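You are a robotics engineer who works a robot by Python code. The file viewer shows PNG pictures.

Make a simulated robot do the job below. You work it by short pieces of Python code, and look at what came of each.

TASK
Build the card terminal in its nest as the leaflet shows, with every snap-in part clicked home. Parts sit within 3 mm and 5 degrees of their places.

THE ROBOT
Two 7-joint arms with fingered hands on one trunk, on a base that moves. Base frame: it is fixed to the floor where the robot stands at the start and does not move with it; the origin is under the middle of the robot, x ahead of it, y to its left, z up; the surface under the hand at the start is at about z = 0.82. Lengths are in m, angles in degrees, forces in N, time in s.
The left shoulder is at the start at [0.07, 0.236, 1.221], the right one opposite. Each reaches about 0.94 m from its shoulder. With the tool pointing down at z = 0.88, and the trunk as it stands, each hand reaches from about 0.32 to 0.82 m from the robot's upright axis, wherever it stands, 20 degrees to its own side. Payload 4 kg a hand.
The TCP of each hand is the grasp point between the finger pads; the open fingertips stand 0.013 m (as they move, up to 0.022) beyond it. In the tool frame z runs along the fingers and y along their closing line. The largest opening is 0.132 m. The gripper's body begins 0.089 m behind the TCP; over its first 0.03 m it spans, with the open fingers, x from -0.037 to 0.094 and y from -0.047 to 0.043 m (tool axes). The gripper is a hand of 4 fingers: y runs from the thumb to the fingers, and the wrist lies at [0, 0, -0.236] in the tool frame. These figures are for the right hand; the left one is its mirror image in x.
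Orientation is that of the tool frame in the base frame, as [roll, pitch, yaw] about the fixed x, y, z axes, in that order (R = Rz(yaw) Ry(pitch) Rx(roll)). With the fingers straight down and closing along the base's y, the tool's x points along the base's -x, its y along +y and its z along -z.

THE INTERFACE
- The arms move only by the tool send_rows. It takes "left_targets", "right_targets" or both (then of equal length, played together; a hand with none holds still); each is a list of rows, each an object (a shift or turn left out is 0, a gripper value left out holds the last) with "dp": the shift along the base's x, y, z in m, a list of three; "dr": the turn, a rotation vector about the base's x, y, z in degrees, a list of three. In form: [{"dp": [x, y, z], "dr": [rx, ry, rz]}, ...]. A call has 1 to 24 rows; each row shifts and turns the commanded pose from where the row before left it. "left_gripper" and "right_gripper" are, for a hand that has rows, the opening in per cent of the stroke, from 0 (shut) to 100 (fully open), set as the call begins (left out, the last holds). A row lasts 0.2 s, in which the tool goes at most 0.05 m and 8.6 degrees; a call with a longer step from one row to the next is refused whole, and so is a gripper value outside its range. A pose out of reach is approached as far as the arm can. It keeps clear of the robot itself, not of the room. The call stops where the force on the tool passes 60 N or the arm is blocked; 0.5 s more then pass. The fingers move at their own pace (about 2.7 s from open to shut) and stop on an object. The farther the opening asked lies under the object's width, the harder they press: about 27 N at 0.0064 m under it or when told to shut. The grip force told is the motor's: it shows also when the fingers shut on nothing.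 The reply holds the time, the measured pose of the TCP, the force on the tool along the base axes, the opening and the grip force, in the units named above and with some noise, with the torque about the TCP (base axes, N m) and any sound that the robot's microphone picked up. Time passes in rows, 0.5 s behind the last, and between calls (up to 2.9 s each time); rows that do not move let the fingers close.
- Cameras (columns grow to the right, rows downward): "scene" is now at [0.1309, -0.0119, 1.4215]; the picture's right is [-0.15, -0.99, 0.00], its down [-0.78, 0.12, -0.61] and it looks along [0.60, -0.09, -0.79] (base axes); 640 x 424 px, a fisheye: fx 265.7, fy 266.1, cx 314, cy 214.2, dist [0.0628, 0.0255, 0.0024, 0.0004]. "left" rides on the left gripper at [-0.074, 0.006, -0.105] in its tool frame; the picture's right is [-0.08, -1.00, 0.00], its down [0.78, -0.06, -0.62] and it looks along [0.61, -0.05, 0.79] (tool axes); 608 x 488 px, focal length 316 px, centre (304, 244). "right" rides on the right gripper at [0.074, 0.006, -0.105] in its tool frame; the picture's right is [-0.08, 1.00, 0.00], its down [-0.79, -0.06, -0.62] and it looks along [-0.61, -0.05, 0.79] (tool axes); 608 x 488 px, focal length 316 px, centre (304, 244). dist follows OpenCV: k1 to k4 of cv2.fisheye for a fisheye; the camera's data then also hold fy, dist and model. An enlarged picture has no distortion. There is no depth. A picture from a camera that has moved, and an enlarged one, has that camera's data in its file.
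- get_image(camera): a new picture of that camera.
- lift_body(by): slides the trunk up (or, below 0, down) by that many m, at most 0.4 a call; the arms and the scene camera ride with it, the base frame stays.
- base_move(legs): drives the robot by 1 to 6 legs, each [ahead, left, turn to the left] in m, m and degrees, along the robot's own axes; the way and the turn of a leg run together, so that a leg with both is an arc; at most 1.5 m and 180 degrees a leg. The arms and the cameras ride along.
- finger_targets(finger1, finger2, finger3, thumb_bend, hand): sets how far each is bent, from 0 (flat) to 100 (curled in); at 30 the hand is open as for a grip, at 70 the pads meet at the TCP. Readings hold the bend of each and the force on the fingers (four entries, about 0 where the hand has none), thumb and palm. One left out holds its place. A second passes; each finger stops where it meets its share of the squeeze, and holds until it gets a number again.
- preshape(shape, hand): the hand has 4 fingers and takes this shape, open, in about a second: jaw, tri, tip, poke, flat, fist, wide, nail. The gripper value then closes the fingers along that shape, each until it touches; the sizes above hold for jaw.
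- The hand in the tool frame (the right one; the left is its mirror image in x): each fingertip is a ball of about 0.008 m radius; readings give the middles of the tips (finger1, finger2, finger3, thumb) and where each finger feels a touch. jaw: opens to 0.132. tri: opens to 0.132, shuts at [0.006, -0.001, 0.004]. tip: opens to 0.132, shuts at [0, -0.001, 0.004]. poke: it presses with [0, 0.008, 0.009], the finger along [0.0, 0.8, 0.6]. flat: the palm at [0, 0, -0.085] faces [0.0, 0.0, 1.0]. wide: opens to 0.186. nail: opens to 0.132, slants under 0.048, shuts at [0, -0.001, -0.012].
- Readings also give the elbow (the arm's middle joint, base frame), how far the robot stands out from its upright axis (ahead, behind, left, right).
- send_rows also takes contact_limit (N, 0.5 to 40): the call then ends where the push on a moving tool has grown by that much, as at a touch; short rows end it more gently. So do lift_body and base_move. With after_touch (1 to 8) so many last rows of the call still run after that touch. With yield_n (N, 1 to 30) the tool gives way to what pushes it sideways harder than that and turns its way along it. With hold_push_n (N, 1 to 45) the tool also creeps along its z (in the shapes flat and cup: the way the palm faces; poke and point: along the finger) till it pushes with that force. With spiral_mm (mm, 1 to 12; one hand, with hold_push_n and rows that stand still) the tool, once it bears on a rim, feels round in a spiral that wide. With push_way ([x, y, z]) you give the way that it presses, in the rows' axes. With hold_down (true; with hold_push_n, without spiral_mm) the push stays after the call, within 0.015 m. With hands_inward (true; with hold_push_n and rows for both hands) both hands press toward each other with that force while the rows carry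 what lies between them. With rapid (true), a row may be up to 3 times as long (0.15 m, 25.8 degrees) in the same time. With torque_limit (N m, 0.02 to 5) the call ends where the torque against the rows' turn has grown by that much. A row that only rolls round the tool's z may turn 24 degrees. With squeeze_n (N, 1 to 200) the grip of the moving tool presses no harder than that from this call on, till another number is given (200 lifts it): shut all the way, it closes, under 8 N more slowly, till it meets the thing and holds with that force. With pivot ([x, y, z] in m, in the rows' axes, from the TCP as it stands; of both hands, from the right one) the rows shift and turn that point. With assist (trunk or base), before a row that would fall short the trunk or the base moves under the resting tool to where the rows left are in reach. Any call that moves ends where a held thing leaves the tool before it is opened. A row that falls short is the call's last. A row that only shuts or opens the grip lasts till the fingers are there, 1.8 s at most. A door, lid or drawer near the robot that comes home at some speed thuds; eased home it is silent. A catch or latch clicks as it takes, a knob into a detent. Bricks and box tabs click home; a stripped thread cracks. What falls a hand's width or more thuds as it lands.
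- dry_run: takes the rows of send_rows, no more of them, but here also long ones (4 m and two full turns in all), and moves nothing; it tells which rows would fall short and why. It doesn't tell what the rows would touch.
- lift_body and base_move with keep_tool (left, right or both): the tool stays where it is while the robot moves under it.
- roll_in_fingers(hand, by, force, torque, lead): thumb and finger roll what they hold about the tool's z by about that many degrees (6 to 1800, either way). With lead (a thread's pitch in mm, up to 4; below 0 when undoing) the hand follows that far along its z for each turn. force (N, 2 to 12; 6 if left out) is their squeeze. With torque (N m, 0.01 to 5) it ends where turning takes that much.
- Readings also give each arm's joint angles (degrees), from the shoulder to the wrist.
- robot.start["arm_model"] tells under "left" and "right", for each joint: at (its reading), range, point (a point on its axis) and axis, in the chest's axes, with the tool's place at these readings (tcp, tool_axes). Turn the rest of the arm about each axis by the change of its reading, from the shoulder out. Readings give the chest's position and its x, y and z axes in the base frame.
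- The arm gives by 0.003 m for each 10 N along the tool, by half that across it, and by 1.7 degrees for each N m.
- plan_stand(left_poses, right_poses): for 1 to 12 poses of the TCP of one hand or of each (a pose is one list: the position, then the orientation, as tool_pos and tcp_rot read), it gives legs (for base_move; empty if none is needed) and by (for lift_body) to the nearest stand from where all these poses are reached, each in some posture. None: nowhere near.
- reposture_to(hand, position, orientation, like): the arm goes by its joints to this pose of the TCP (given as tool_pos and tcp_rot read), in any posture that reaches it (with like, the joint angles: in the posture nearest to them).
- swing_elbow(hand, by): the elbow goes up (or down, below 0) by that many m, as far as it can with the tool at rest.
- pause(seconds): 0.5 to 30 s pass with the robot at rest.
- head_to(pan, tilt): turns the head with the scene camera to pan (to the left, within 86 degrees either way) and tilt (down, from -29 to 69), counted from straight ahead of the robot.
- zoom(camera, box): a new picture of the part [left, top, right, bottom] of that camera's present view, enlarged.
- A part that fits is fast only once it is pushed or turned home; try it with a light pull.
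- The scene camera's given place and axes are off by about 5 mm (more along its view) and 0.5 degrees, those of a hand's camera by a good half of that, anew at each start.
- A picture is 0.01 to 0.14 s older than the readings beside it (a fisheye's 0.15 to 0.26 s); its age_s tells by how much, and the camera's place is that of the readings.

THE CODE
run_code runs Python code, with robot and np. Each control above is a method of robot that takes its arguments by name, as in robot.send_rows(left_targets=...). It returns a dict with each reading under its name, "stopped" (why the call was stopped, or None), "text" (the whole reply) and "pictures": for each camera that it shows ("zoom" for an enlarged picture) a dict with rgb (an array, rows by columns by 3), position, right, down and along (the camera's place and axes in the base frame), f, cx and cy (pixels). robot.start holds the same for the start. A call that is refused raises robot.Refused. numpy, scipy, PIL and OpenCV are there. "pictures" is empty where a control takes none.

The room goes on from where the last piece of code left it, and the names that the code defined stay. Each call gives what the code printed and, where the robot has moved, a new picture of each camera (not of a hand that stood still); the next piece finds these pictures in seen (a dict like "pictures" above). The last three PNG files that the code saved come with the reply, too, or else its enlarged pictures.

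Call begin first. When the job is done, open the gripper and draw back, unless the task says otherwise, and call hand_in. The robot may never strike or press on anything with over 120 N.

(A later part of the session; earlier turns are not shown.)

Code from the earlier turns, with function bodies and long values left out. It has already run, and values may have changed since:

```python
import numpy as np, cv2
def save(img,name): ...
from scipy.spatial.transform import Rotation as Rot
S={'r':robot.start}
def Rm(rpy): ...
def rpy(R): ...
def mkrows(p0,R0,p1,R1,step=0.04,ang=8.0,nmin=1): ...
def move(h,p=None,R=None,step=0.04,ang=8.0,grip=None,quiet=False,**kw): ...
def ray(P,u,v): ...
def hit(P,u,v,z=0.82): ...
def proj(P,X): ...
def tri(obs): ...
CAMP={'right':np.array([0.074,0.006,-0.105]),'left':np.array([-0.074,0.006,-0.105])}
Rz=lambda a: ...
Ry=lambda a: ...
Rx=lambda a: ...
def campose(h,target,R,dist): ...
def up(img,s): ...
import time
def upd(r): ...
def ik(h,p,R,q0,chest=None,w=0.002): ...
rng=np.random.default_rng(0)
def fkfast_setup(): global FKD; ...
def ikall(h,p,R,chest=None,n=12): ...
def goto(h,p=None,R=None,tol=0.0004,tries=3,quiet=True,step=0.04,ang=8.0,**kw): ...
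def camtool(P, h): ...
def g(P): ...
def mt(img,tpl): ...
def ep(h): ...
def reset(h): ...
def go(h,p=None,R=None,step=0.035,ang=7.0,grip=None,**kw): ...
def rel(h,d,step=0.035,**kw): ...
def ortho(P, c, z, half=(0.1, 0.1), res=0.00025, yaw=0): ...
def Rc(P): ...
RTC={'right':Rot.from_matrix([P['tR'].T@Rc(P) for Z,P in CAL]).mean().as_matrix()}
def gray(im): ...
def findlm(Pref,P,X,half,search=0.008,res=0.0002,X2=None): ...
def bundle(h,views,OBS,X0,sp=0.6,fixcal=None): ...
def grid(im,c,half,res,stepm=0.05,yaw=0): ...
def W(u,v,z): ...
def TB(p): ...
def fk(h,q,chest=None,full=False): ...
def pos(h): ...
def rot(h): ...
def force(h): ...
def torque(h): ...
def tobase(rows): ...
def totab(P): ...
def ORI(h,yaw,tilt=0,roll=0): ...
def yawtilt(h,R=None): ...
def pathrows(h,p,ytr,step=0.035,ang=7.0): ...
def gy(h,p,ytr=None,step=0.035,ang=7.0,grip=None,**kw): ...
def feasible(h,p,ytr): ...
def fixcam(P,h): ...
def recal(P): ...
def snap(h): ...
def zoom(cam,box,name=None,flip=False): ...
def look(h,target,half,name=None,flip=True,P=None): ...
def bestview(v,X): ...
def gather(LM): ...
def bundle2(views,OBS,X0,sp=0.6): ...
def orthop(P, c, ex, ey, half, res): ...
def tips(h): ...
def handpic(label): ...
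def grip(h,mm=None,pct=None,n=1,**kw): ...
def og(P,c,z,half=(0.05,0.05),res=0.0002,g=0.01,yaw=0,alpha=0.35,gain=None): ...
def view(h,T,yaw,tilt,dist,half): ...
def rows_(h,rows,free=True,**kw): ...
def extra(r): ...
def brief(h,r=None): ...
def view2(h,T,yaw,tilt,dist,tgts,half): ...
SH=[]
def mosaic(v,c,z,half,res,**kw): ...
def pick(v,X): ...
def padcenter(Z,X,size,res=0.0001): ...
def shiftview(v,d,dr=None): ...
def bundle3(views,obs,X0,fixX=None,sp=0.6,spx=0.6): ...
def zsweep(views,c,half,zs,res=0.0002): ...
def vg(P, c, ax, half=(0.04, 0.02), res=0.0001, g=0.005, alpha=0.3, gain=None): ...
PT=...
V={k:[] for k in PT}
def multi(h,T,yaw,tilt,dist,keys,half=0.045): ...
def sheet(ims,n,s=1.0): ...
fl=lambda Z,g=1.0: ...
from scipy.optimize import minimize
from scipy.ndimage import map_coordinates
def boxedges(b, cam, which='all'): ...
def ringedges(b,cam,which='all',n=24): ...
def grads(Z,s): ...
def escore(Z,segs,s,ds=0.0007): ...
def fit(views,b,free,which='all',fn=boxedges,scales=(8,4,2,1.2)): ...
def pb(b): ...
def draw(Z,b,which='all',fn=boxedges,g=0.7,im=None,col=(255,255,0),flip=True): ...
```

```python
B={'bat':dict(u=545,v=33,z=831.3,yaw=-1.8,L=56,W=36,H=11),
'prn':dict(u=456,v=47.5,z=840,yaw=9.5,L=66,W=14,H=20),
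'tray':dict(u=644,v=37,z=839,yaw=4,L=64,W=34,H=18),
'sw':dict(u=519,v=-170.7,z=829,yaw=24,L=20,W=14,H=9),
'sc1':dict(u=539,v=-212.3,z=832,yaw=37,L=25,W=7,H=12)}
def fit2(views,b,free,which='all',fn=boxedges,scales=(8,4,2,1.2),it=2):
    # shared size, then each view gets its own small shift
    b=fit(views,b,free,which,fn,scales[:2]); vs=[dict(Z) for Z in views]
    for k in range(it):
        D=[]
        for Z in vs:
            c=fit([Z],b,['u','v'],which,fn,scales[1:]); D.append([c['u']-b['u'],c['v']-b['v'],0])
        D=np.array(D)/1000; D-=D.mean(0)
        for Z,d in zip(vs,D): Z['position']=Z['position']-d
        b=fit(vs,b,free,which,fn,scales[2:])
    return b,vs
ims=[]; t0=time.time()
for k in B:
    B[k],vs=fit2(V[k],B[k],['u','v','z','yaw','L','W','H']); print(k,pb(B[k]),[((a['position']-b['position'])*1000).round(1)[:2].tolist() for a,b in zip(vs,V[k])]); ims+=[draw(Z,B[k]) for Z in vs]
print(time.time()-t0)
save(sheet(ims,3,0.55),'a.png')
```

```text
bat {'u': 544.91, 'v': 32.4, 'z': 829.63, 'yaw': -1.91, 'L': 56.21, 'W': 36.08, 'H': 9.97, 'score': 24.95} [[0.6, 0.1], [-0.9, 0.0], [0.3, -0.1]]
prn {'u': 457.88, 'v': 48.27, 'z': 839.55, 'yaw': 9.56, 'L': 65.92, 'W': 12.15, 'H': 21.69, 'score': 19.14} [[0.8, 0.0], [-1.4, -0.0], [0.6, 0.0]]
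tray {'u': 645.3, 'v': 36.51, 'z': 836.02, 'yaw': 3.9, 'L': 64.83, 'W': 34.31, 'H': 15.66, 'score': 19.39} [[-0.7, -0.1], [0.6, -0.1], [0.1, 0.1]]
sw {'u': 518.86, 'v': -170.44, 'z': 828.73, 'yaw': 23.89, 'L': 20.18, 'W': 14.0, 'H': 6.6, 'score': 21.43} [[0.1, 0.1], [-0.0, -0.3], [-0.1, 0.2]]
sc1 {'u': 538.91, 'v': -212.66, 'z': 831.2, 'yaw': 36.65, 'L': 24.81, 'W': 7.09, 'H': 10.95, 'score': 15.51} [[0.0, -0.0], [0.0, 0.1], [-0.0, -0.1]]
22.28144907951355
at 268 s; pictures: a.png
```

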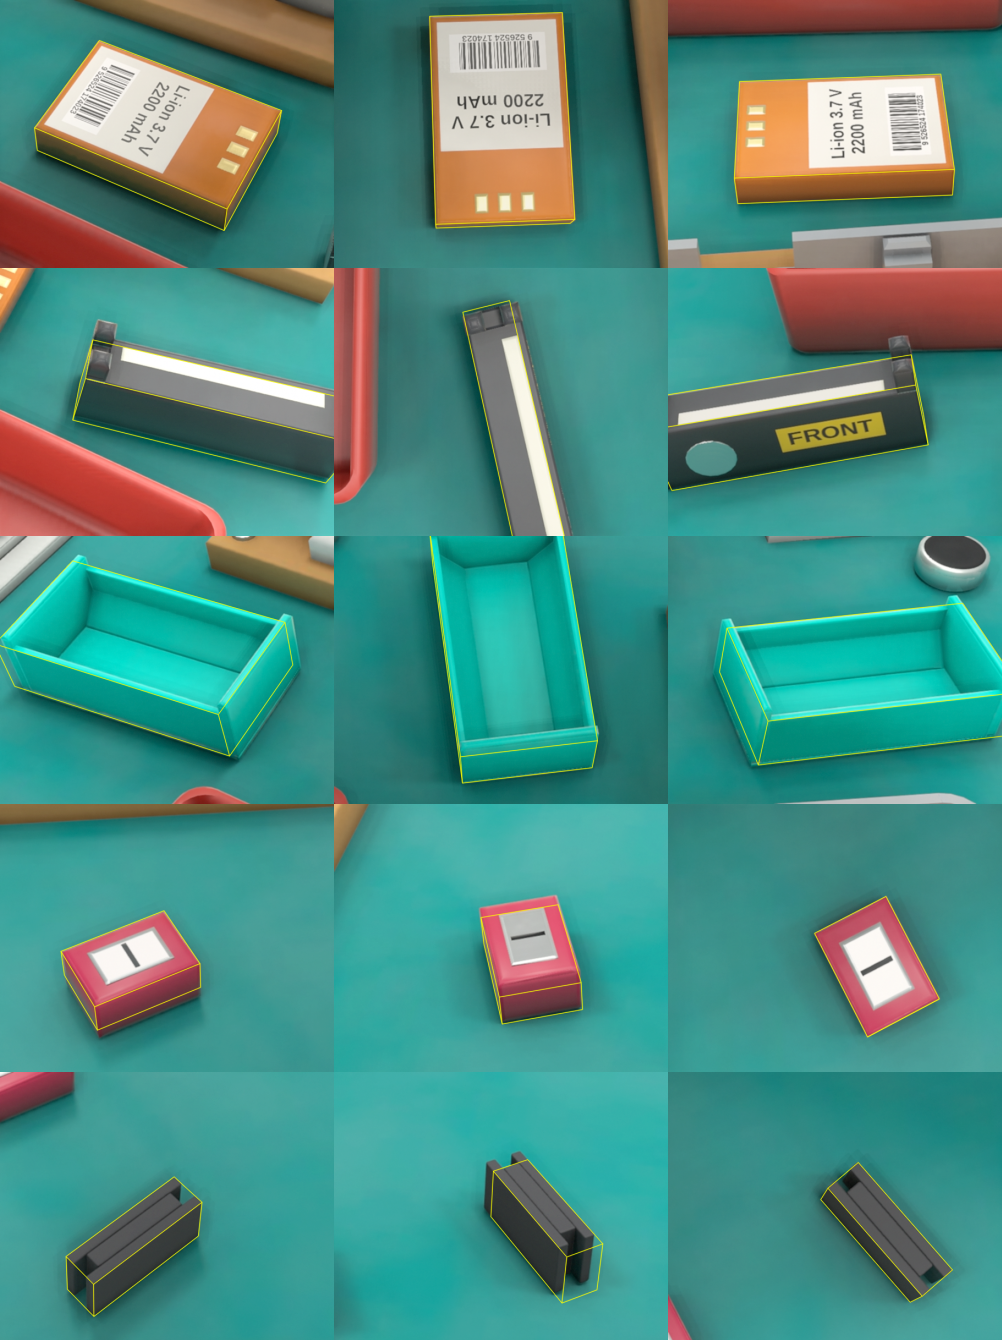

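```python
for Z in V['sw']+V['bat']:
    print(((Z['tp']-Z['ep'])*1000).round(1),((Z['p0']-Z['Rt']@CAMP['right']-Z['ep'])*1000).round(1),Z['age_s'])
gy('right',[0.52,-0.15,1.0],90)
ytr=[-90,-42]; gy('left',[0.53,0.25,1.1],-90); gy('left',[0.506,0.118,1.083],ytr)
upd(robot.preshape(shape='tip',hand='right')); grip('right',40,n=6)
ims=[];raw=[]
for a in [dict(finger1=0,finger3=0),dict(finger1=100,finger3=100),dict(finger1=100,finger3=100,finger2=66,thumb_bend=66),dict(finger1=0,finger3=0,finger2=55,thumb_bend=0)]:
    upd(robot.finger_targets(hand='right',**a)); upd(robot.pause(seconds=2)); ims.append(handpic(str(list(a.values())))); raw.append(fl(snap('right')))
save(sheet(ims,2),'a.png'); save(sheet(raw,4,0.5),'b.png')
```

```text
[-0.8  0.8  0.1] [-0.   2.3  1. ] 0.038
[-1.1 -0.3  0.1] [-1.9 -0.1 -0.2] 0.036
[ 0.4  0.4 -0.5] [-0.1  1.1  0.3] 0.034
[ 0.8  1.1 -0.5] [-0.3 -0.5  0.4] 0.046
[-1.2 -0.7  0.3] [-1.1  0.5 -0.3] 0.026
[-1.2  0.5  0.7] [-2.2  1.5  0.7] 0.04
[0, 0] 0.1209 [[22.7, 104.5, -13.0], [-0.3, 28.9, 5.4], [-22.9, 103.0, -12.9], [0.3, -29.3, 2.9]] [0.0, 58.0, 0.0, 58.0]
[100, 100] 0.0354 [[22.9, 15.6, 9.5], [-0.3, 28.9, 5.4], [-23.1, 14.1, 11.2], [-0.7, -29.7, 3.7]] [64.0, 58.0, 64.0, 58.0]
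[100, 100, 66, 66] 0.0201 [[22.7, -21.0, -23.4], [-0.3, 14.7, 5.1], [-23.4, -20.7, -21.6], [0.0, -16.8, 4.2]] [89.0, 66.0, 89.0, 66.0]
[0, 0, 55, 0] 0.1365 [[23.5, 57.0, 6.3], [0.4, 32.3, 4.5], [-22.7, 58.5, 6.7], [-0.2, -92.0, -5.9]] [40.0, 55.0, 39.0, 30.0]
at 294 s; pictures: scene, right, left, a.png, b.png
```

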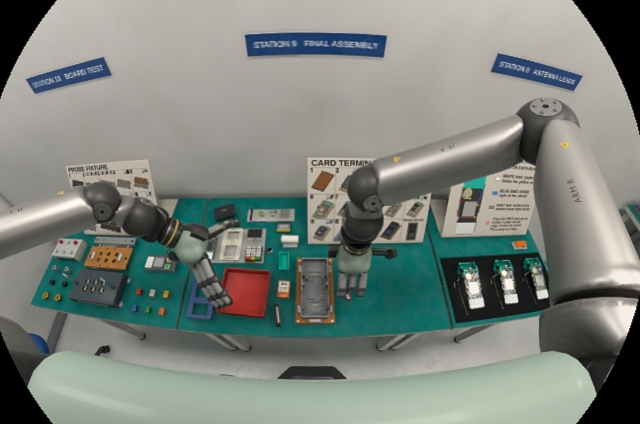

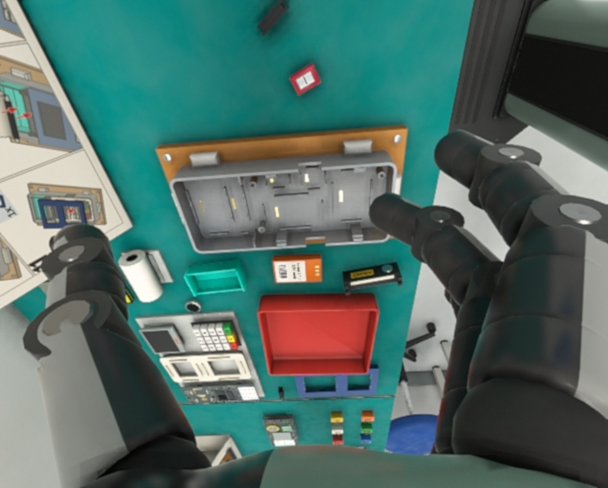

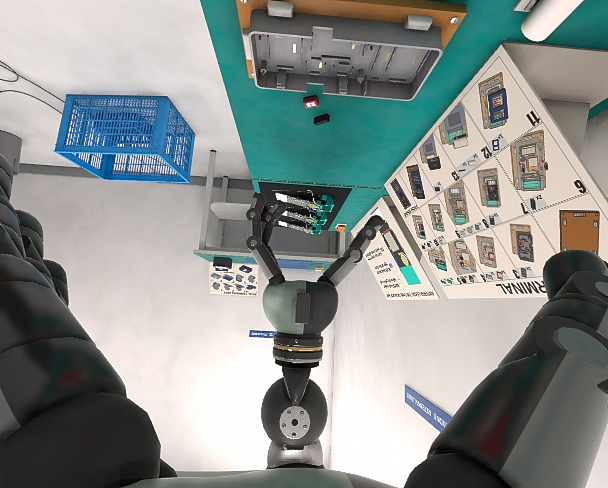

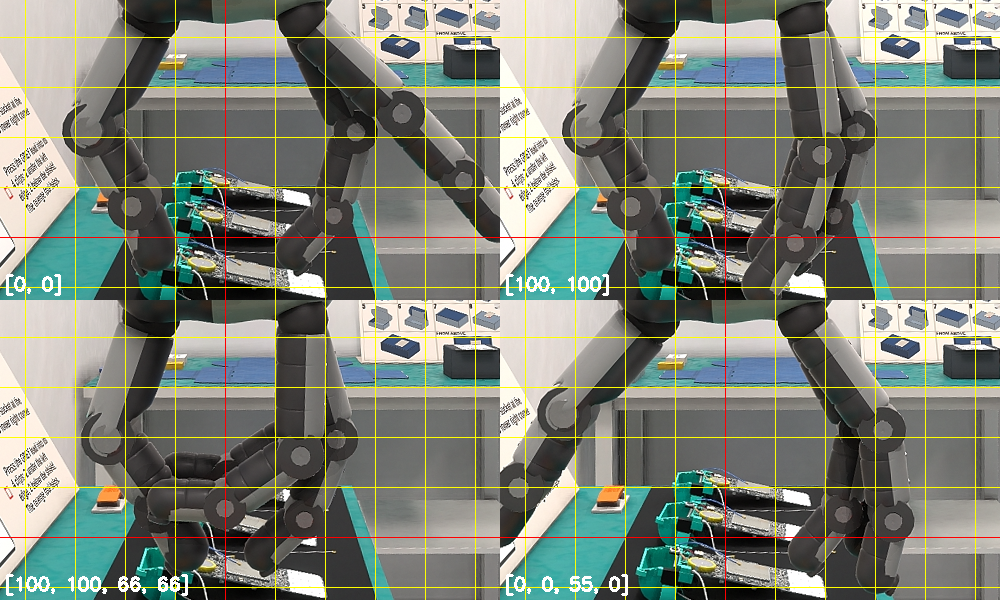

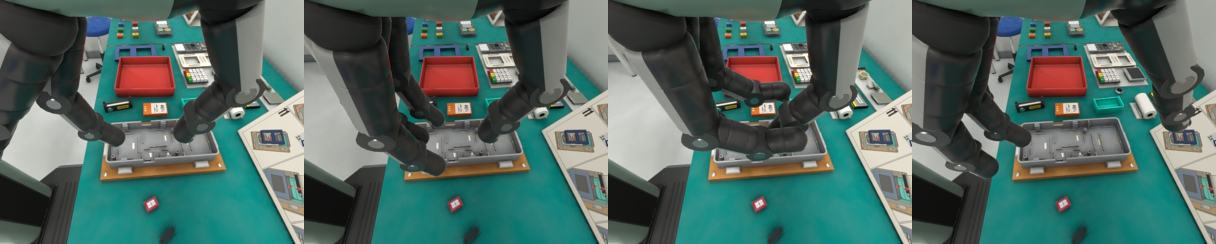

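```python
def fixcam(P,h):
    P=totab(P); P['cam']=h
    if h=='scene': return P
    P['R0']=Rc(P); P['p0']=P['position']; P['f0']=P['f']; P['tp']=pos(h); P['tR']=rot(h); P['cmd']=ep(h)
    P['ep']=0.4*ep(h)+0.3*pos(h)+0.3*(P['p0']-P['R0']@RTC[h].T@(CAMP[h]+[0,0,-0.0004]))
    return recal(P)
def shelledges(b,cam,which='all'):
    R=Rz(b['yaw']); c=np.array([b['u'],b['v'],b['z']]); L,Wd,t=b['L']/2,b['W']/2,b['t']; out=[]
    for s in (-1,1):
        for o in (0,t):
            for a0,a1 in ((-88,-62),(-62,-37),(-13,20),(20,55),(55,88)): out.append(([a0,s*(Wd-o),0],[a1,s*(Wd-o),0]))
            for a0,a1 in ((-32,0),(0,32)): out.append(([s*(L-o),a0,0],[s*(L-o),a1,0]))
    return [((c+R@np.array(p))/1000,(c+R@np.array(q))/1000) for p,q in out]
def escore(Z,segs,s,n=None):
    gx,gy_=grads(Z,s)
    A=np.array([a for a,b in segs]); Bq=np.array([b for a,b in segs]); p=proj(Z,A); q=proj(Z,Bq)
    n=n or (24 if len(segs)<16 else 12); t=((np.arange(n)+.5)/n)[None,:,None]
    pts=(p[:,None]+(q-p)[:,None]*t).reshape(-1,2); d=q-p; d/=np.linalg.norm(d,axis=1)[:,None]+1e-9
    nx=np.repeat(-d[:,1],n); ny=np.repeat(d[:,0],n); w=np.repeat(np.linalg.norm(Bq-A,axis=1)**0.5,n); co=[pts[:,1],pts[:,0]]; m=0
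    for ch in range(3): m=m+(map_coordinates(gx[...,ch],co,order=1)*nx+map_coordinates(gy_[...,ch],co,order=1)*ny)**2
    return (m**0.3*w).sum()/w.sum()
SHELL=dict(u=545.2,v=-66.8,z=855.7,yaw=0.22,L=196,W=84,t=2.4)
SHELL=fit([Z for v in SH for Z in v[:3]],SHELL,['u','v','z','yaw','L','W','t'],fn=shelledges,scales=(2,1.2)); print(pb(SHELL))
for v in SH: print(pb(fit([v[-1]],SHELL,['u','v','z','yaw'],fn=shelledges,scales=(1.2,0.8))))
gy('left',[0.52,0.28,1.12],[-90,0]); gy('left',[0.55,0.36,1.10],0)
upd(robot.preshape(shape='tip',hand='right')); grip('right',68,n=4)
gy('right',[0.545,0.0,0.95],-91.9); r=gy('right',[0.545,0.0354,0.865],-91.9); brief('right'); print(r['right_joint angles'],tips('right')*1000)
Z,P=look('right',[0.545,0.0324,0.828],0.045)
b=fit([Z],B['bat'],['u','v','yaw']); print(pb(b)); save(draw(Z,b),'a.png')
```

```text
{'u': 545.38, 'v': -66.8, 'z': 856.06, 'yaw': 0.21, 'L': 195.98, 'W': 84.07, 't': 2.59, 'score': 10.98}
{'u': 545.88, 'v': -67.01, 'z': 856.34, 'yaw': 0.16, 'L': 195.98, 'W': 84.07, 't': 2.59, 'score': 24.78}
{'u': 545.34, 'v': -67.51, 'z': 856.33, 'yaw': 0.06, 'L': 195.98, 'W': 84.07, 't': 2.59, 'score': 24.9}
{'u': 545.76, 'v': -66.56, 'z': 856.05, 'yaw': 0.19, 'L': 195.98, 'W': 84.07, 't': 2.59, 'score': 24.63}
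{'u': 545.39, 'v': -67.14, 'z': 855.81, 'yaw': 0.14, 'L': 195.98, 'W': 84.07, 't': 2.59, 'score': 23.75}
{'u': 545.13, 'v': -67.16, 'z': 855.79, 'yaw': 0.19, 'L': 195.98, 'W': 84.07, 't': 2.59, 'score': 23.92}
{'u': 545.58, 'v': -67.14, 'z': 855.64, 'yaw': 0.27, 'L': 195.98, 'W': 84.07, 't': 2.59, 'score': 22.43}
{'u': 545.29, 'v': -66.52, 'z': 855.93, 'yaw': 0.24, 'L': 195.98, 'W': 84.07, 't': 2.59, 'score': 25.85}
right t 311.0 p [544.1  34.6 866.6] ep [544.7  35.1 865.5] yt [-92.1   0.2   0. ] F [-0.  -0.4 -0.4] T [-0.05 -0.02 -0.01] w 0.0675 gf 0.0 
[66.4, -6.1, -103.9, 66.8, -69.9, -17.3, 164.8] [[ 22.4  99.6 -10.1]
 [  0.5  41.2   4.8]
 [-23.  103.1 -11.8]
 [ -0.8 -42.4   4. ]]
{'u': 544.4, 'v': 31.69, 'z': 829.63, 'yaw': -1.73, 'L': 56.21, 'W': 36.08, 'H': 9.97, 'score': 23.28}
at 311 s; pictures: scene, right, left, a.png
```

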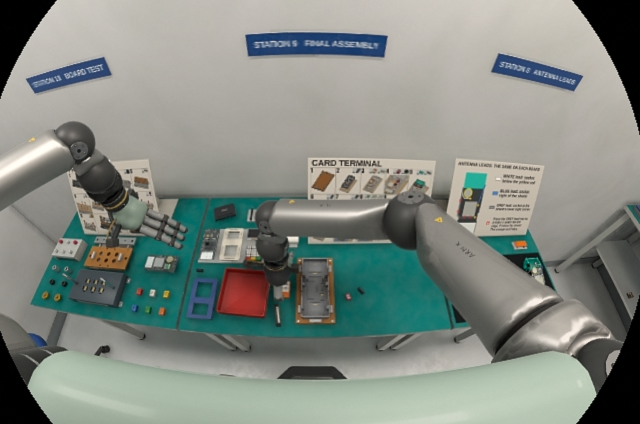

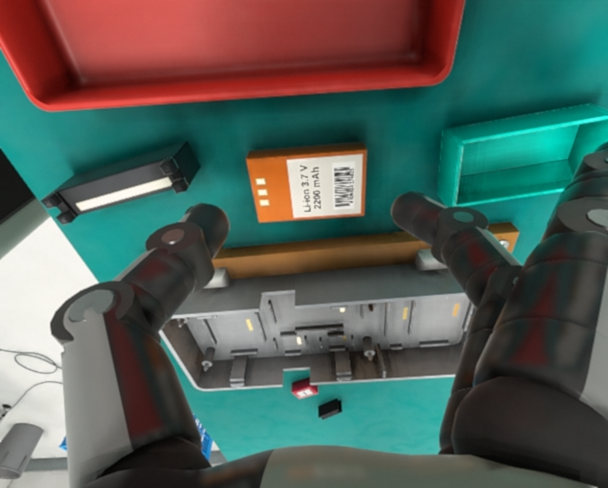

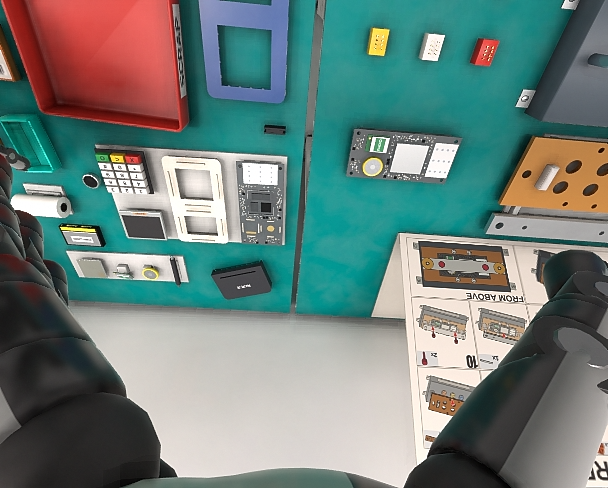

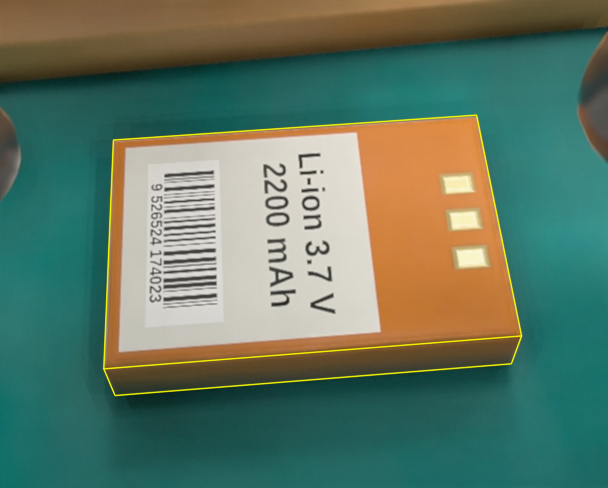

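```python
def rel_pose(Z,b):
    # part middle (top) relative to the tool, in the bench's axes
    return np.array([b['u'],b['v'],b['z']])-Z['ep']*1000
def inhand(Z,b):
    R=Z['Rt']; return R.T@rel_pose(Z,b)
print(rel_pose(Z,b))
grip('right',64,n=2)
d=rel_pose(Z,b)/1000
r=gy('right',ep('right')+[d[0],d[1]+0.002,-0.022],-91.75,step=0.01); brief('right')
Z,P=look('right',[0.545,0.0324,0.828],0.045); b=fit([Z],b,['u','v','yaw']); print(pb(b),rel_pose(Z,b))
r=rel('right',[0,0,-0.014],step=0.002,contact_limit=3); brief('right'); print(r['right_finger forces'],tips('right')*1000)
Z,P=look('right',[0.545,0.0324,0.828],0.045); b=fit([Z],b,['u','v','z','yaw']); print(pb(b),rel_pose(Z,b)); save(draw(Z,b),'a.png')
```

```text
[ -0.0397  -3.2476 -36.1342]
right t 312.9 p [544.5  34.  842.4] ep [544.6  33.9 843.2] yt [-91.5   0.1   0.1] F [ 0.   0.  -0.1] T [-0.01  0.03 -0.02] w 0.0636 gf 0.1 
{'u': 544.48, 'v': 31.54, 'z': 829.63, 'yaw': -1.78, 'L': 56.21, 'W': 36.08, 'H': 9.97, 'score': 23.39} [  0.243   -2.4004 -12.9803]
   >> stopped in row 7 (right hand): TOUCH
right t 314.8 p [546.   34.2 834.5] ep [544.6  33.9 834.5] yt [-91.5   0.1   0.2] F [ 0.1 -0.5  0.9] T [ 0.01 -0.05  0.01] w 0.0637 gf 0.1 STOP
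[0.1, 1.1, 0.0, 0.0, 0.1, 0.0] [[ 22.8 102.  -11.7]
 [ -0.7  40.2   4.7]
 [-22.8 102.6 -12.8]
 [  0.3 -41.6   3.1]]
{'u': 542.67, 'v': 29.37, 'z': 826.37, 'yaw': -1.31, 'L': 56.21, 'W': 36.08, 'H': 9.97, 'score': 21.86} [-2.7541 -4.5868 -8.0827]
at 315 s; pictures: scene, right, a.png
```

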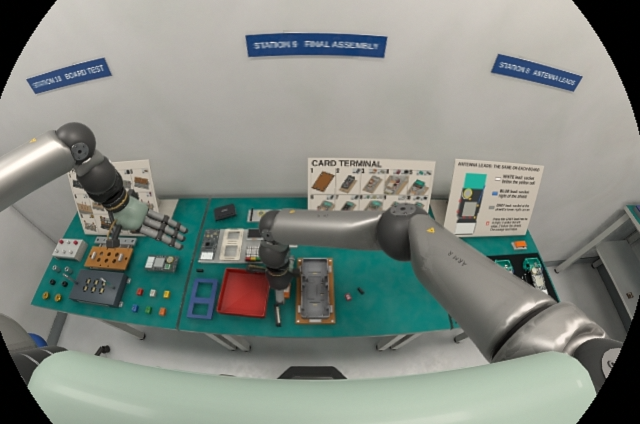

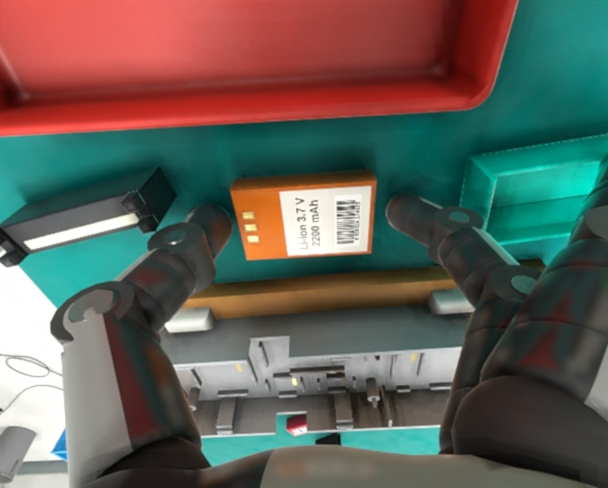

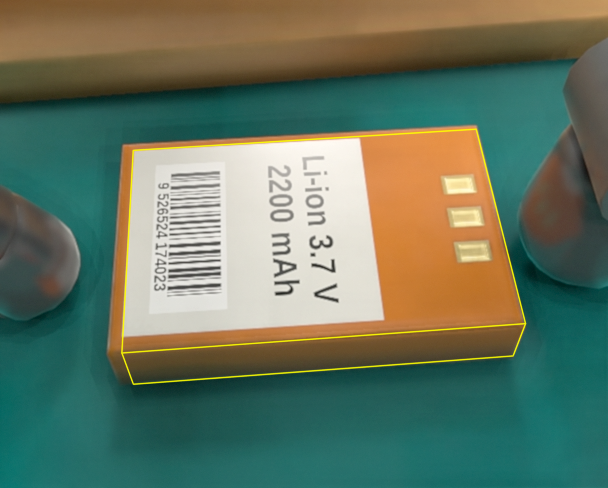

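```python
def mfit(views,b,free,which='all',fn=boxedges,n=6,sd=1.0,scales=(4,2,1.2)):
    best=None
    for i in range(n):
        c=dict(b)
        if i:
            for k in free: c[k]=c.get(k,0)+rng.normal()*sd*(0.5 if k=='z' else 1)
        c=fit(views,c,free,which,fn,scales if i else (8,)+tuple(scales))
        if best is None or c['score']>best['score']: best=c
    return best
def carry(b,Z0,Z1):
    # pose that part b (seen in Z0) has in Z1 if it rode with the camera
    R=Z1['Rt']@Z0['Rt'].T; c=dict(b); p=Z1['position']*1000+R@(np.array([b['u'],b['v'],b['z']])-Z0['position']*1000)
    c['u'],c['v'],c['z']=p; M=R@Rz(b['yaw'])@Ry(b.get('pitch',0))@Rx(b.get('roll',0)); c['yaw'],c['pitch'],c['roll']=Rot.from_matrix(M).as_euler('ZYX',degrees=True); return c
def cen(b): return np.array([b['u'],b['v'],b['z']])/1000
r=grip('right',40,n=6,squeeze_n=8); brief('right'); print(r['right_finger forces'],tips('right')*1000)
Z0,P=look('right',cen(B['bat']),0.045); b0=mfit([Z0],B['bat'],['u','v','yaw']); print(pb(b0),inhand(Z0,b0))
print(pb(mfit([Z0],b0,['u','v','z','yaw','pitch','roll'],n=3)))
r=rel('right',[0,0,0.04],step=0.008); brief('right')
Z1,P=look('right',cen(b0)+[0,0,0.04],0.045); c=carry(b0,Z0,Z1); b1=mfit([Z1],c,['u','v','z','yaw','pitch','roll'],n=3); print(pb(c)); print(pb(b1),inhand(Z1,b1))
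save(np.hstack([draw(Z0,b0),draw(Z1,b1)]),'a.png')
```

```text
right t 316.8 p [546.9  35.2 836.2] ep [544.6  33.9 834.5] yt [-91.4  -0.1   0.6] F [0.7 0.6 3.4] T [ 0.08 -0.38  0.08] w 0.0507 gf 8.2 
[3.8, 7.4, 0.1, 0.0, 7.4, 0.1] [[ 23.2  95.9  -6.2]
 [  0.3  34.4   5. ]
 [-22.3  86.7   0.5]
 [  0.1 -35.5   4.3]]
{'u': 546.07, 'v': 31.01, 'z': 829.63, 'yaw': -2.35, 'L': 56.21, 'W': 36.08, 'H': 9.97, 'score': 19.57} [-3.2942  0.4202  5.5674]
{'u': 544.76, 'v': 28.37, 'z': 827.44, 'yaw': -1.32, 'L': 56.21, 'W': 36.08, 'H': 9.97, 'score': 21.81, 'pitch': -1.52, 'roll': 3.05}
right t 318.3 p [545.5  33.6 873.7] ep [544.9  33.8 874.2] yt [-91.5  -0.4   0.1] F [ 0.2 -0.3 -0.3] T [-0.    0.02  0.02] w 0.0507 gf 7.9 
{'u': 545.3, 'v': 30.11, 'z': 868.45, 'yaw': -2.37, 'L': 56.21, 'W': 36.08, 'H': 9.97, 'score': 19.57, 'pitch': 0.7, 'roll': -0.17}
{'u': 545.34, 'v': 30.81, 'z': 869.51, 'yaw': -1.76, 'L': 56.21, 'W': 36.08, 'H': 9.97, 'score': 21.58, 'pitch': -0.26, 'roll': 1.0} [-2.5935  0.4414  4.4976]
at 318 s; pictures: scene, right, a.png
```

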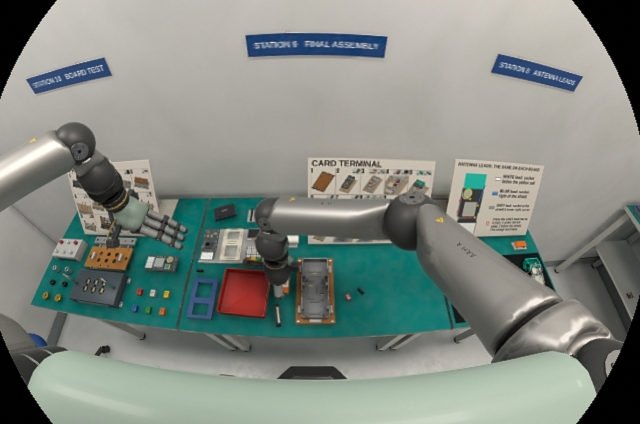

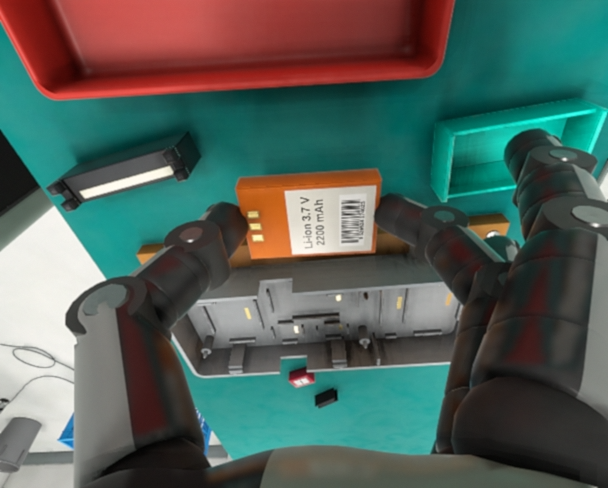

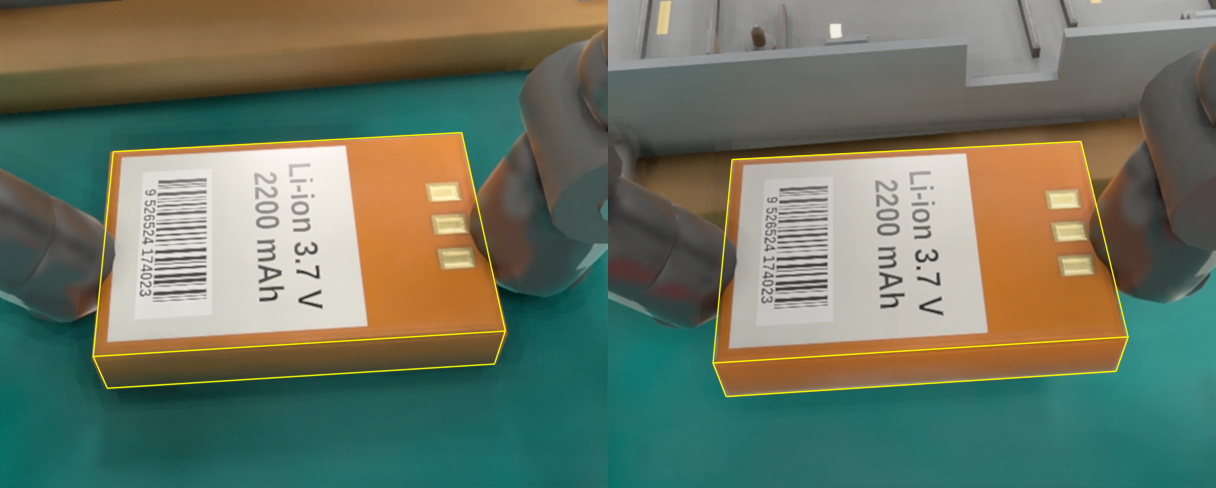

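```python
print(tips('right')*1000,S['r']['right_bend'],S['r']['right_finger forces'])
for i in range(3):
    upd(robot.pause(seconds=1.5)); print((tips('right')*1000).round(1).tolist(),S['r']['right_bend'],S['r']['right_finger forces'],S['r']['right_grip_width'])
save(np.zeros((8,8,3)),'a.png')
```

```text
[[ 22.9  79.1   2.6]
 [  0.3  34.4   5. ]
 [-22.2  80.9   2.5]
 [  0.1 -35.5   4.3]] [25.0, 54.0, 23.0, 55.0] [0.1, 7.3, 0.0, 0.0, 7.4, 0.0]
[[23.6, 78.3, 3.1], [0.3, 34.4, 5.0], [-22.3, 77.7, 3.5], [0.1, -35.5, 4.3]] [27.0, 54.0, 27.0, 55.0] [0.0, 7.4, 0.1, 0.0, 7.5, 0.0] 0.0507
[[23.6, 78.3, 3.1], [0.3, 34.4, 5.0], [-22.3, 77.7, 3.5], [0.1, -35.5, 4.3]] [27.0, 54.0, 27.0, 55.0] [0.0, 7.4, 0.0, 0.1, 7.4, 0.0] 0.0507
[[23.6, 78.3, 3.1], [0.3, 34.4, 5.0], [-22.3, 77.7, 3.5], [0.1, -35.5, 4.3]] [27.0, 54.0, 27.0, 55.0] [0.1, 7.6, 0.0, 0.0, 7.3, 0.0] 0.0507
at 323 s; pictures: scene, a.png
```

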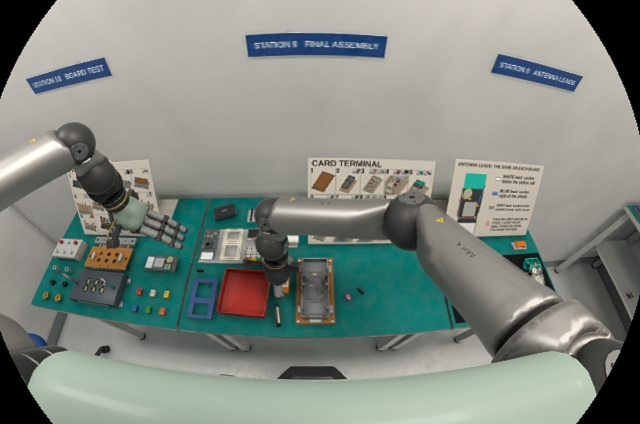

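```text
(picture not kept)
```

```python
gy('right',[0.545,0.03,0.90],-91.5,step=0.015)
gy('right',[0.60,-0.27,0.90],88.5,step=0.025,ang=7); 
r=gy('right',[0.60,-0.27,0.838],88.5,step=0.012); brief('right'); print(r['right_bend'])
r=upd(robot.finger_targets(hand='right',finger1=0,finger3=0)); 
for i in range(3):
    upd(robot.pause(seconds=1.5)); print((tips('right')*1000).round(1).tolist(),S['r']['right_bend'],S['r']['right_finger forces'],S['r']['right_grip_width'],S['r']['right_gripper_force'])
Z2,P=look('right',ep('right')+[0,0,-0.005],0.045); c=carry(b1,Z1,Z2); b2=mfit([Z2],c,['u','v','z','yaw','pitch','roll'],n=3); print(pb(c)); print(pb(b2),inhand(Z2,b2))
save(draw(Z2,b2),'a.png')
```

```text
right t 332.4 p [ 599.4 -269.3  837.9] ep [ 599.8 -269.8  838. ] yt [88.6 -0.1 -0.1] F [-0.1  0.5 -1. ] T [ 0.    0.   -0.01] w 0.0507 gf 8.2 
[27.0, 54.0, 27.0, 55.0]
[[22.3, 93.2, -5.8], [0.3, 34.4, 5.0], [-23.0, 89.5, -0.9], [0.2, -35.0, 3.0]] [12.0, 54.0, 14.0, 55.0] [0.0, 7.6, 0.1, 0.1, 7.5, 0.1] 0.1155 7.7
[[22.3, 93.2, -5.8], [0.3, 34.4, 5.0], [-23.0, 89.5, -0.9], [0.2, -35.0, 3.0]] [12.0, 54.0, 14.0, 55.0] [0.1, 7.6, 0.0, 0.0, 7.6, 0.0] 0.1155 7.8
[[22.3, 93.2, -5.8], [0.3, 34.4, 5.0], [-23.0, 89.5, -0.9], [0.2, -35.0, 3.0]] [12.0, 54.0, 14.0, 55.0] [0.0, 7.6, 0.0, 0.1, 7.5, 0.1] 0.1155 7.6
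{'u': 599.12, 'v': -266.95, 'z': 833.46, 'yaw': 178.4, 'L': 56.21, 'W': 36.08, 'H': 9.97, 'score': 21.58, 'pitch': -0.12, 'roll': 1.28}
{'u': 598.96, 'v': -266.7, 'z': 832.69, 'yaw': 177.84, 'L': 56.21, 'W': 36.08, 'H': 9.97, 'score': 21.36, 'pitch': 1.54, 'roll': 3.6} [-2.8426  0.6141  5.268 ]
at 338 s; pictures: scene, right, a.png
```

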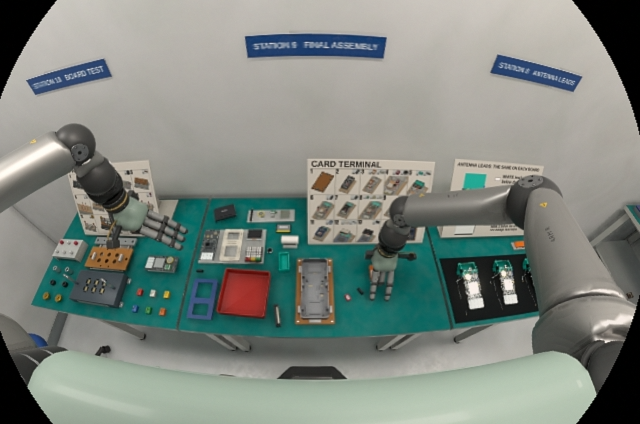

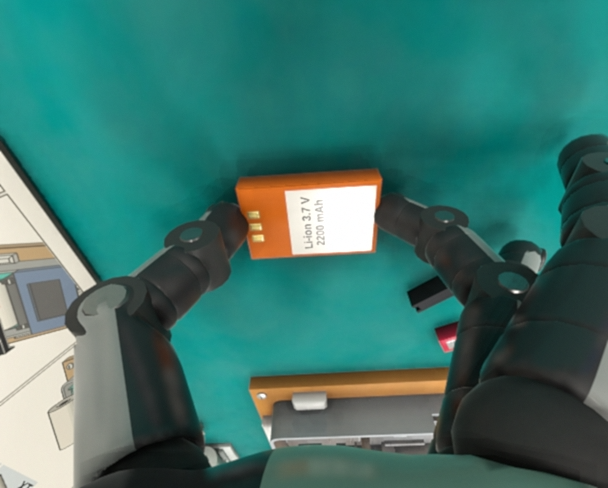

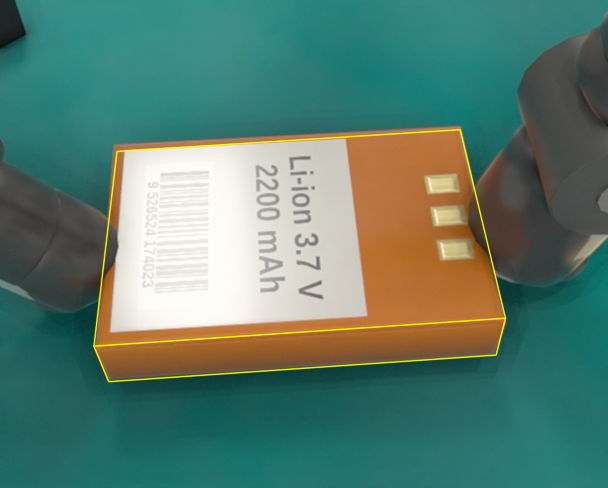

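```python
def fs(h): print('   fingers',(tips(h)*1000).round(1).tolist(),S['r'][h+'_bend'],S['r'][h+'_finger forces'],S['r'][h+'_grip_width'])
def idleup(h,n=3):
    for i in range(n):
        b=S['r'][h+'_bend']
        if max(b[0],b[2])<=1.5: break
        upd(robot.finger_targets(hand=h,finger1=0,finger3=0))
idleup('right'); fs('right')
Z2,P=look('right',ep('right')+[0,0,-0.005],0.045); b2=mfit([Z2],c,['u','v','z','yaw','pitch','roll'],n=6); print(pb(b2),inhand(Z2,b2))
r=grip('right',62,n=3); fs('right')
Z3,P=look('right',ep('right')+[0,0,-0.005],0.045); c=dict(b2,z=829.7,pitch=0,roll=0); b3=mfit([Z3],c,['u','v','z','yaw'],n=6); print(pb(b3))
save(np.hstack([draw(Z2,b2),draw(Z3,b3)]),'a.png')
```

```text
fingers [[22.3, 103.0, -12.8], [0.3, 34.4, 5.0], [-22.4, 90.8, -2.6], [0.2, -35.0, 3.0]] [1.0, 54.0, 12.0, 55.0] [0.0, 7.6, 0.1, 0.0, 7.5, 0.0] 0.1257
{'u': 598.95, 'v': -266.7, 'z': 832.69, 'yaw': 177.86, 'L': 56.21, 'W': 36.08, 'H': 9.97, 'score': 21.64, 'pitch': 1.49, 'roll': 3.61} [-2.8425  0.6157  5.2721]
   fingers [[22.3, 103.0, -12.8], [-0.5, 38.9, 4.9], [-22.8, 99.9, -11.6], [0.6, -40.3, 5.1]] [0.0, 51.0, 4.0, 52.0] [0.0, 0.1, 0.0, 0.0, 0.0, 0.0] 0.0608
{'u': 598.93, 'v': -267.4, 'z': 829.51, 'yaw': 177.63, 'L': 56.21, 'W': 36.08, 'H': 9.97, 'score': 23.55, 'pitch': 0.0, 'roll': 0.0}
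at 343 s; pictures: scene, right, a.png
```

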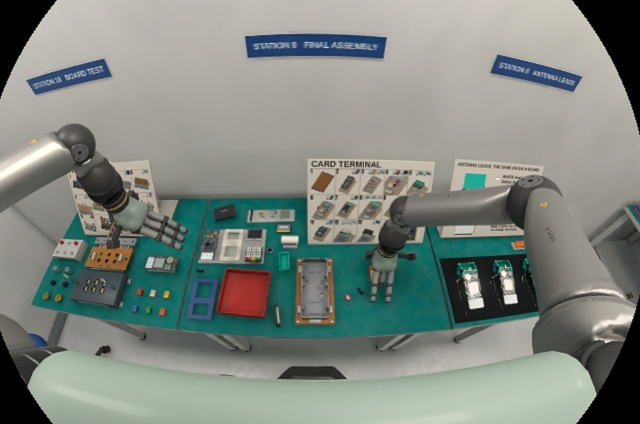

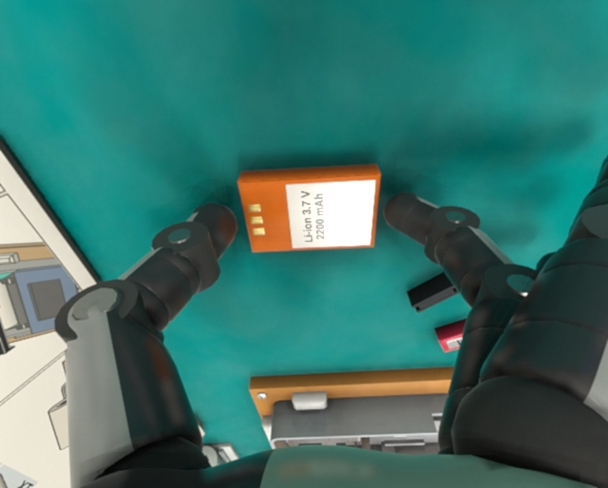

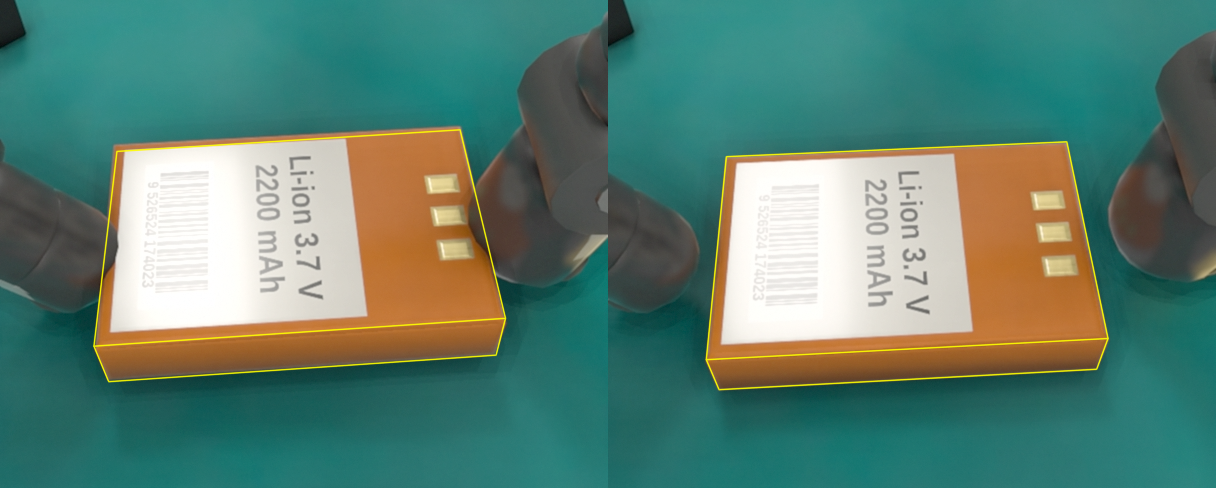

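```python
d=rel_pose(Z3,b3)/1000; print(d)
gy('right',ep('right')+[d[0],d[1]-0.0025,0.008],87.7)
r=rel('right',[0,0,-0.014],step=0.002,contact_limit=2.5); brief('right'); fs('right')
r=upd(robot.finger_targets(hand='right',finger1=0,finger3=0,finger2=62,thumb_bend=62)); brief('right'); fs('right')
upd(robot.pause(seconds=2)); brief('right'); fs('right')
Z0,P=look('right',cen(b3),0.045); b0=mfit([Z0],b3,['u','v','z','yaw']); print(pb(b0),inhand(Z0,b0))
r=rel('right',[0,0,0.006],step=0.003); upd(robot.pause(seconds=2)); brief('right'); fs('right')
Z1,P=look('right',cen(b0)+[0,0,0.006],0.045); c=carry(b0,Z0,Z1); b1=mfit([Z1],c,['u','v','z','yaw','pitch','roll'],n=4); print(pb(c)); print(pb(b1),inhand(Z1,b1))
save(np.hstack([draw(Z0,b0),draw(Z1,b1)]),'a.png')
```

```text
[-0.0006  0.0022 -0.0086]
   >> stopped in row 8 (right hand): TOUCH
right t 345.3 p [ 599.1 -269.8  834.9] ep [ 599.5 -270.1  834.9] yt [87.9  0.1 -0.1] F [0.3 0.2 0.1] T [ 0.01  0.02 -0.02] w 0.0614 gf 0.1 STOP
   fingers [[22.3, 103.0, -12.8], [-0.5, 38.9, 4.9], [-22.6, 101.5, -12.5], [0.6, -40.3, 5.1]] [0.0, 51.0, 2.0, 52.0] [0.0, 0.1, 0.0, 0.0, 0.1, 0.0] 0.0614
right t 346.4 p [ 599.5 -269.7  835.3] ep [ 599.5 -270.1  834.9] yt [87.9  0.  -0.1] F [0.9 0.3 0.7] T [ 0.01  0.05 -0.03] w 0.1253 gf 3.5 
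   fingers [[23.0, 104.2, -12.8], [0.0, 37.6, 5.9], [-22.4, 102.1, -13.3], [0.1, -34.3, 4.0]] [0.0, 53.0, 1.0, 56.0] [0.0, 3.2, 0.1, 0.1, 3.2, 0.0] 0.1253
right t 348.4 p [ 599.3 -269.8  835.4] ep [ 599.5 -270.1  834.9] yt [87.9  0.  -0.1] F [ 0.6 -0.4  1.3] T [-0.03  0.05 -0.05] w 0.1254 gf 3.8 
   fingers [[23.0, 104.2, -12.8], [-1.1, 36.1, 5.3], [-22.4, 102.1, -13.3], [0.1, -34.3, 4.0]] [0.0, 53.0, 1.0, 56.0] [0.1, 3.8, 0.0, 0.0, 3.4, 0.0] 0.1254
{'u': 598.29, 'v': -266.45, 'z': 825.94, 'yaw': 177.76, 'L': 56.21, 'W': 36.08, 'H': 9.97, 'score': 21.09, 'pitch': 0.0, 'roll': 0.0} [-3.2182  1.2891  9.1367]
right t 351.3 p [ 599.2 -268.   840.9] ep [ 599.4 -269.4  840.9] yt [87.9  0.  -0.1] F [-0.   0.1 -0.3] T [ 0.01  0.   -0.01] w 0.1252 gf 2.6 
   fingers [[23.0, 104.2, -12.8], [0.0, 36.8, 6.3], [-22.4, 102.1, -13.3], [0.6, -33.4, 3.6]] [0.0, 52.0, 1.0, 56.0] [0.1, 2.8, 0.0, 0.1, 2.8, 0.0] 0.1252
{'u': 598.45, 'v': -265.32, 'z': 831.38, 'yaw': 177.7, 'L': 56.21, 'W': 36.08, 'H': 9.97, 'score': 21.09, 'pitch': 0.18, 'roll': 0.07}
{'u': 597.98, 'v': -265.24, 'z': 831.24, 'yaw': 177.79, 'L': 56.21, 'W': 36.08, 'H': 9.97, 'score': 22.49, 'pitch': 0.3, 'roll': 1.83} [-3.2779  1.7652  9.2697]
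at 351 s; pictures: scene, right, a.png
```

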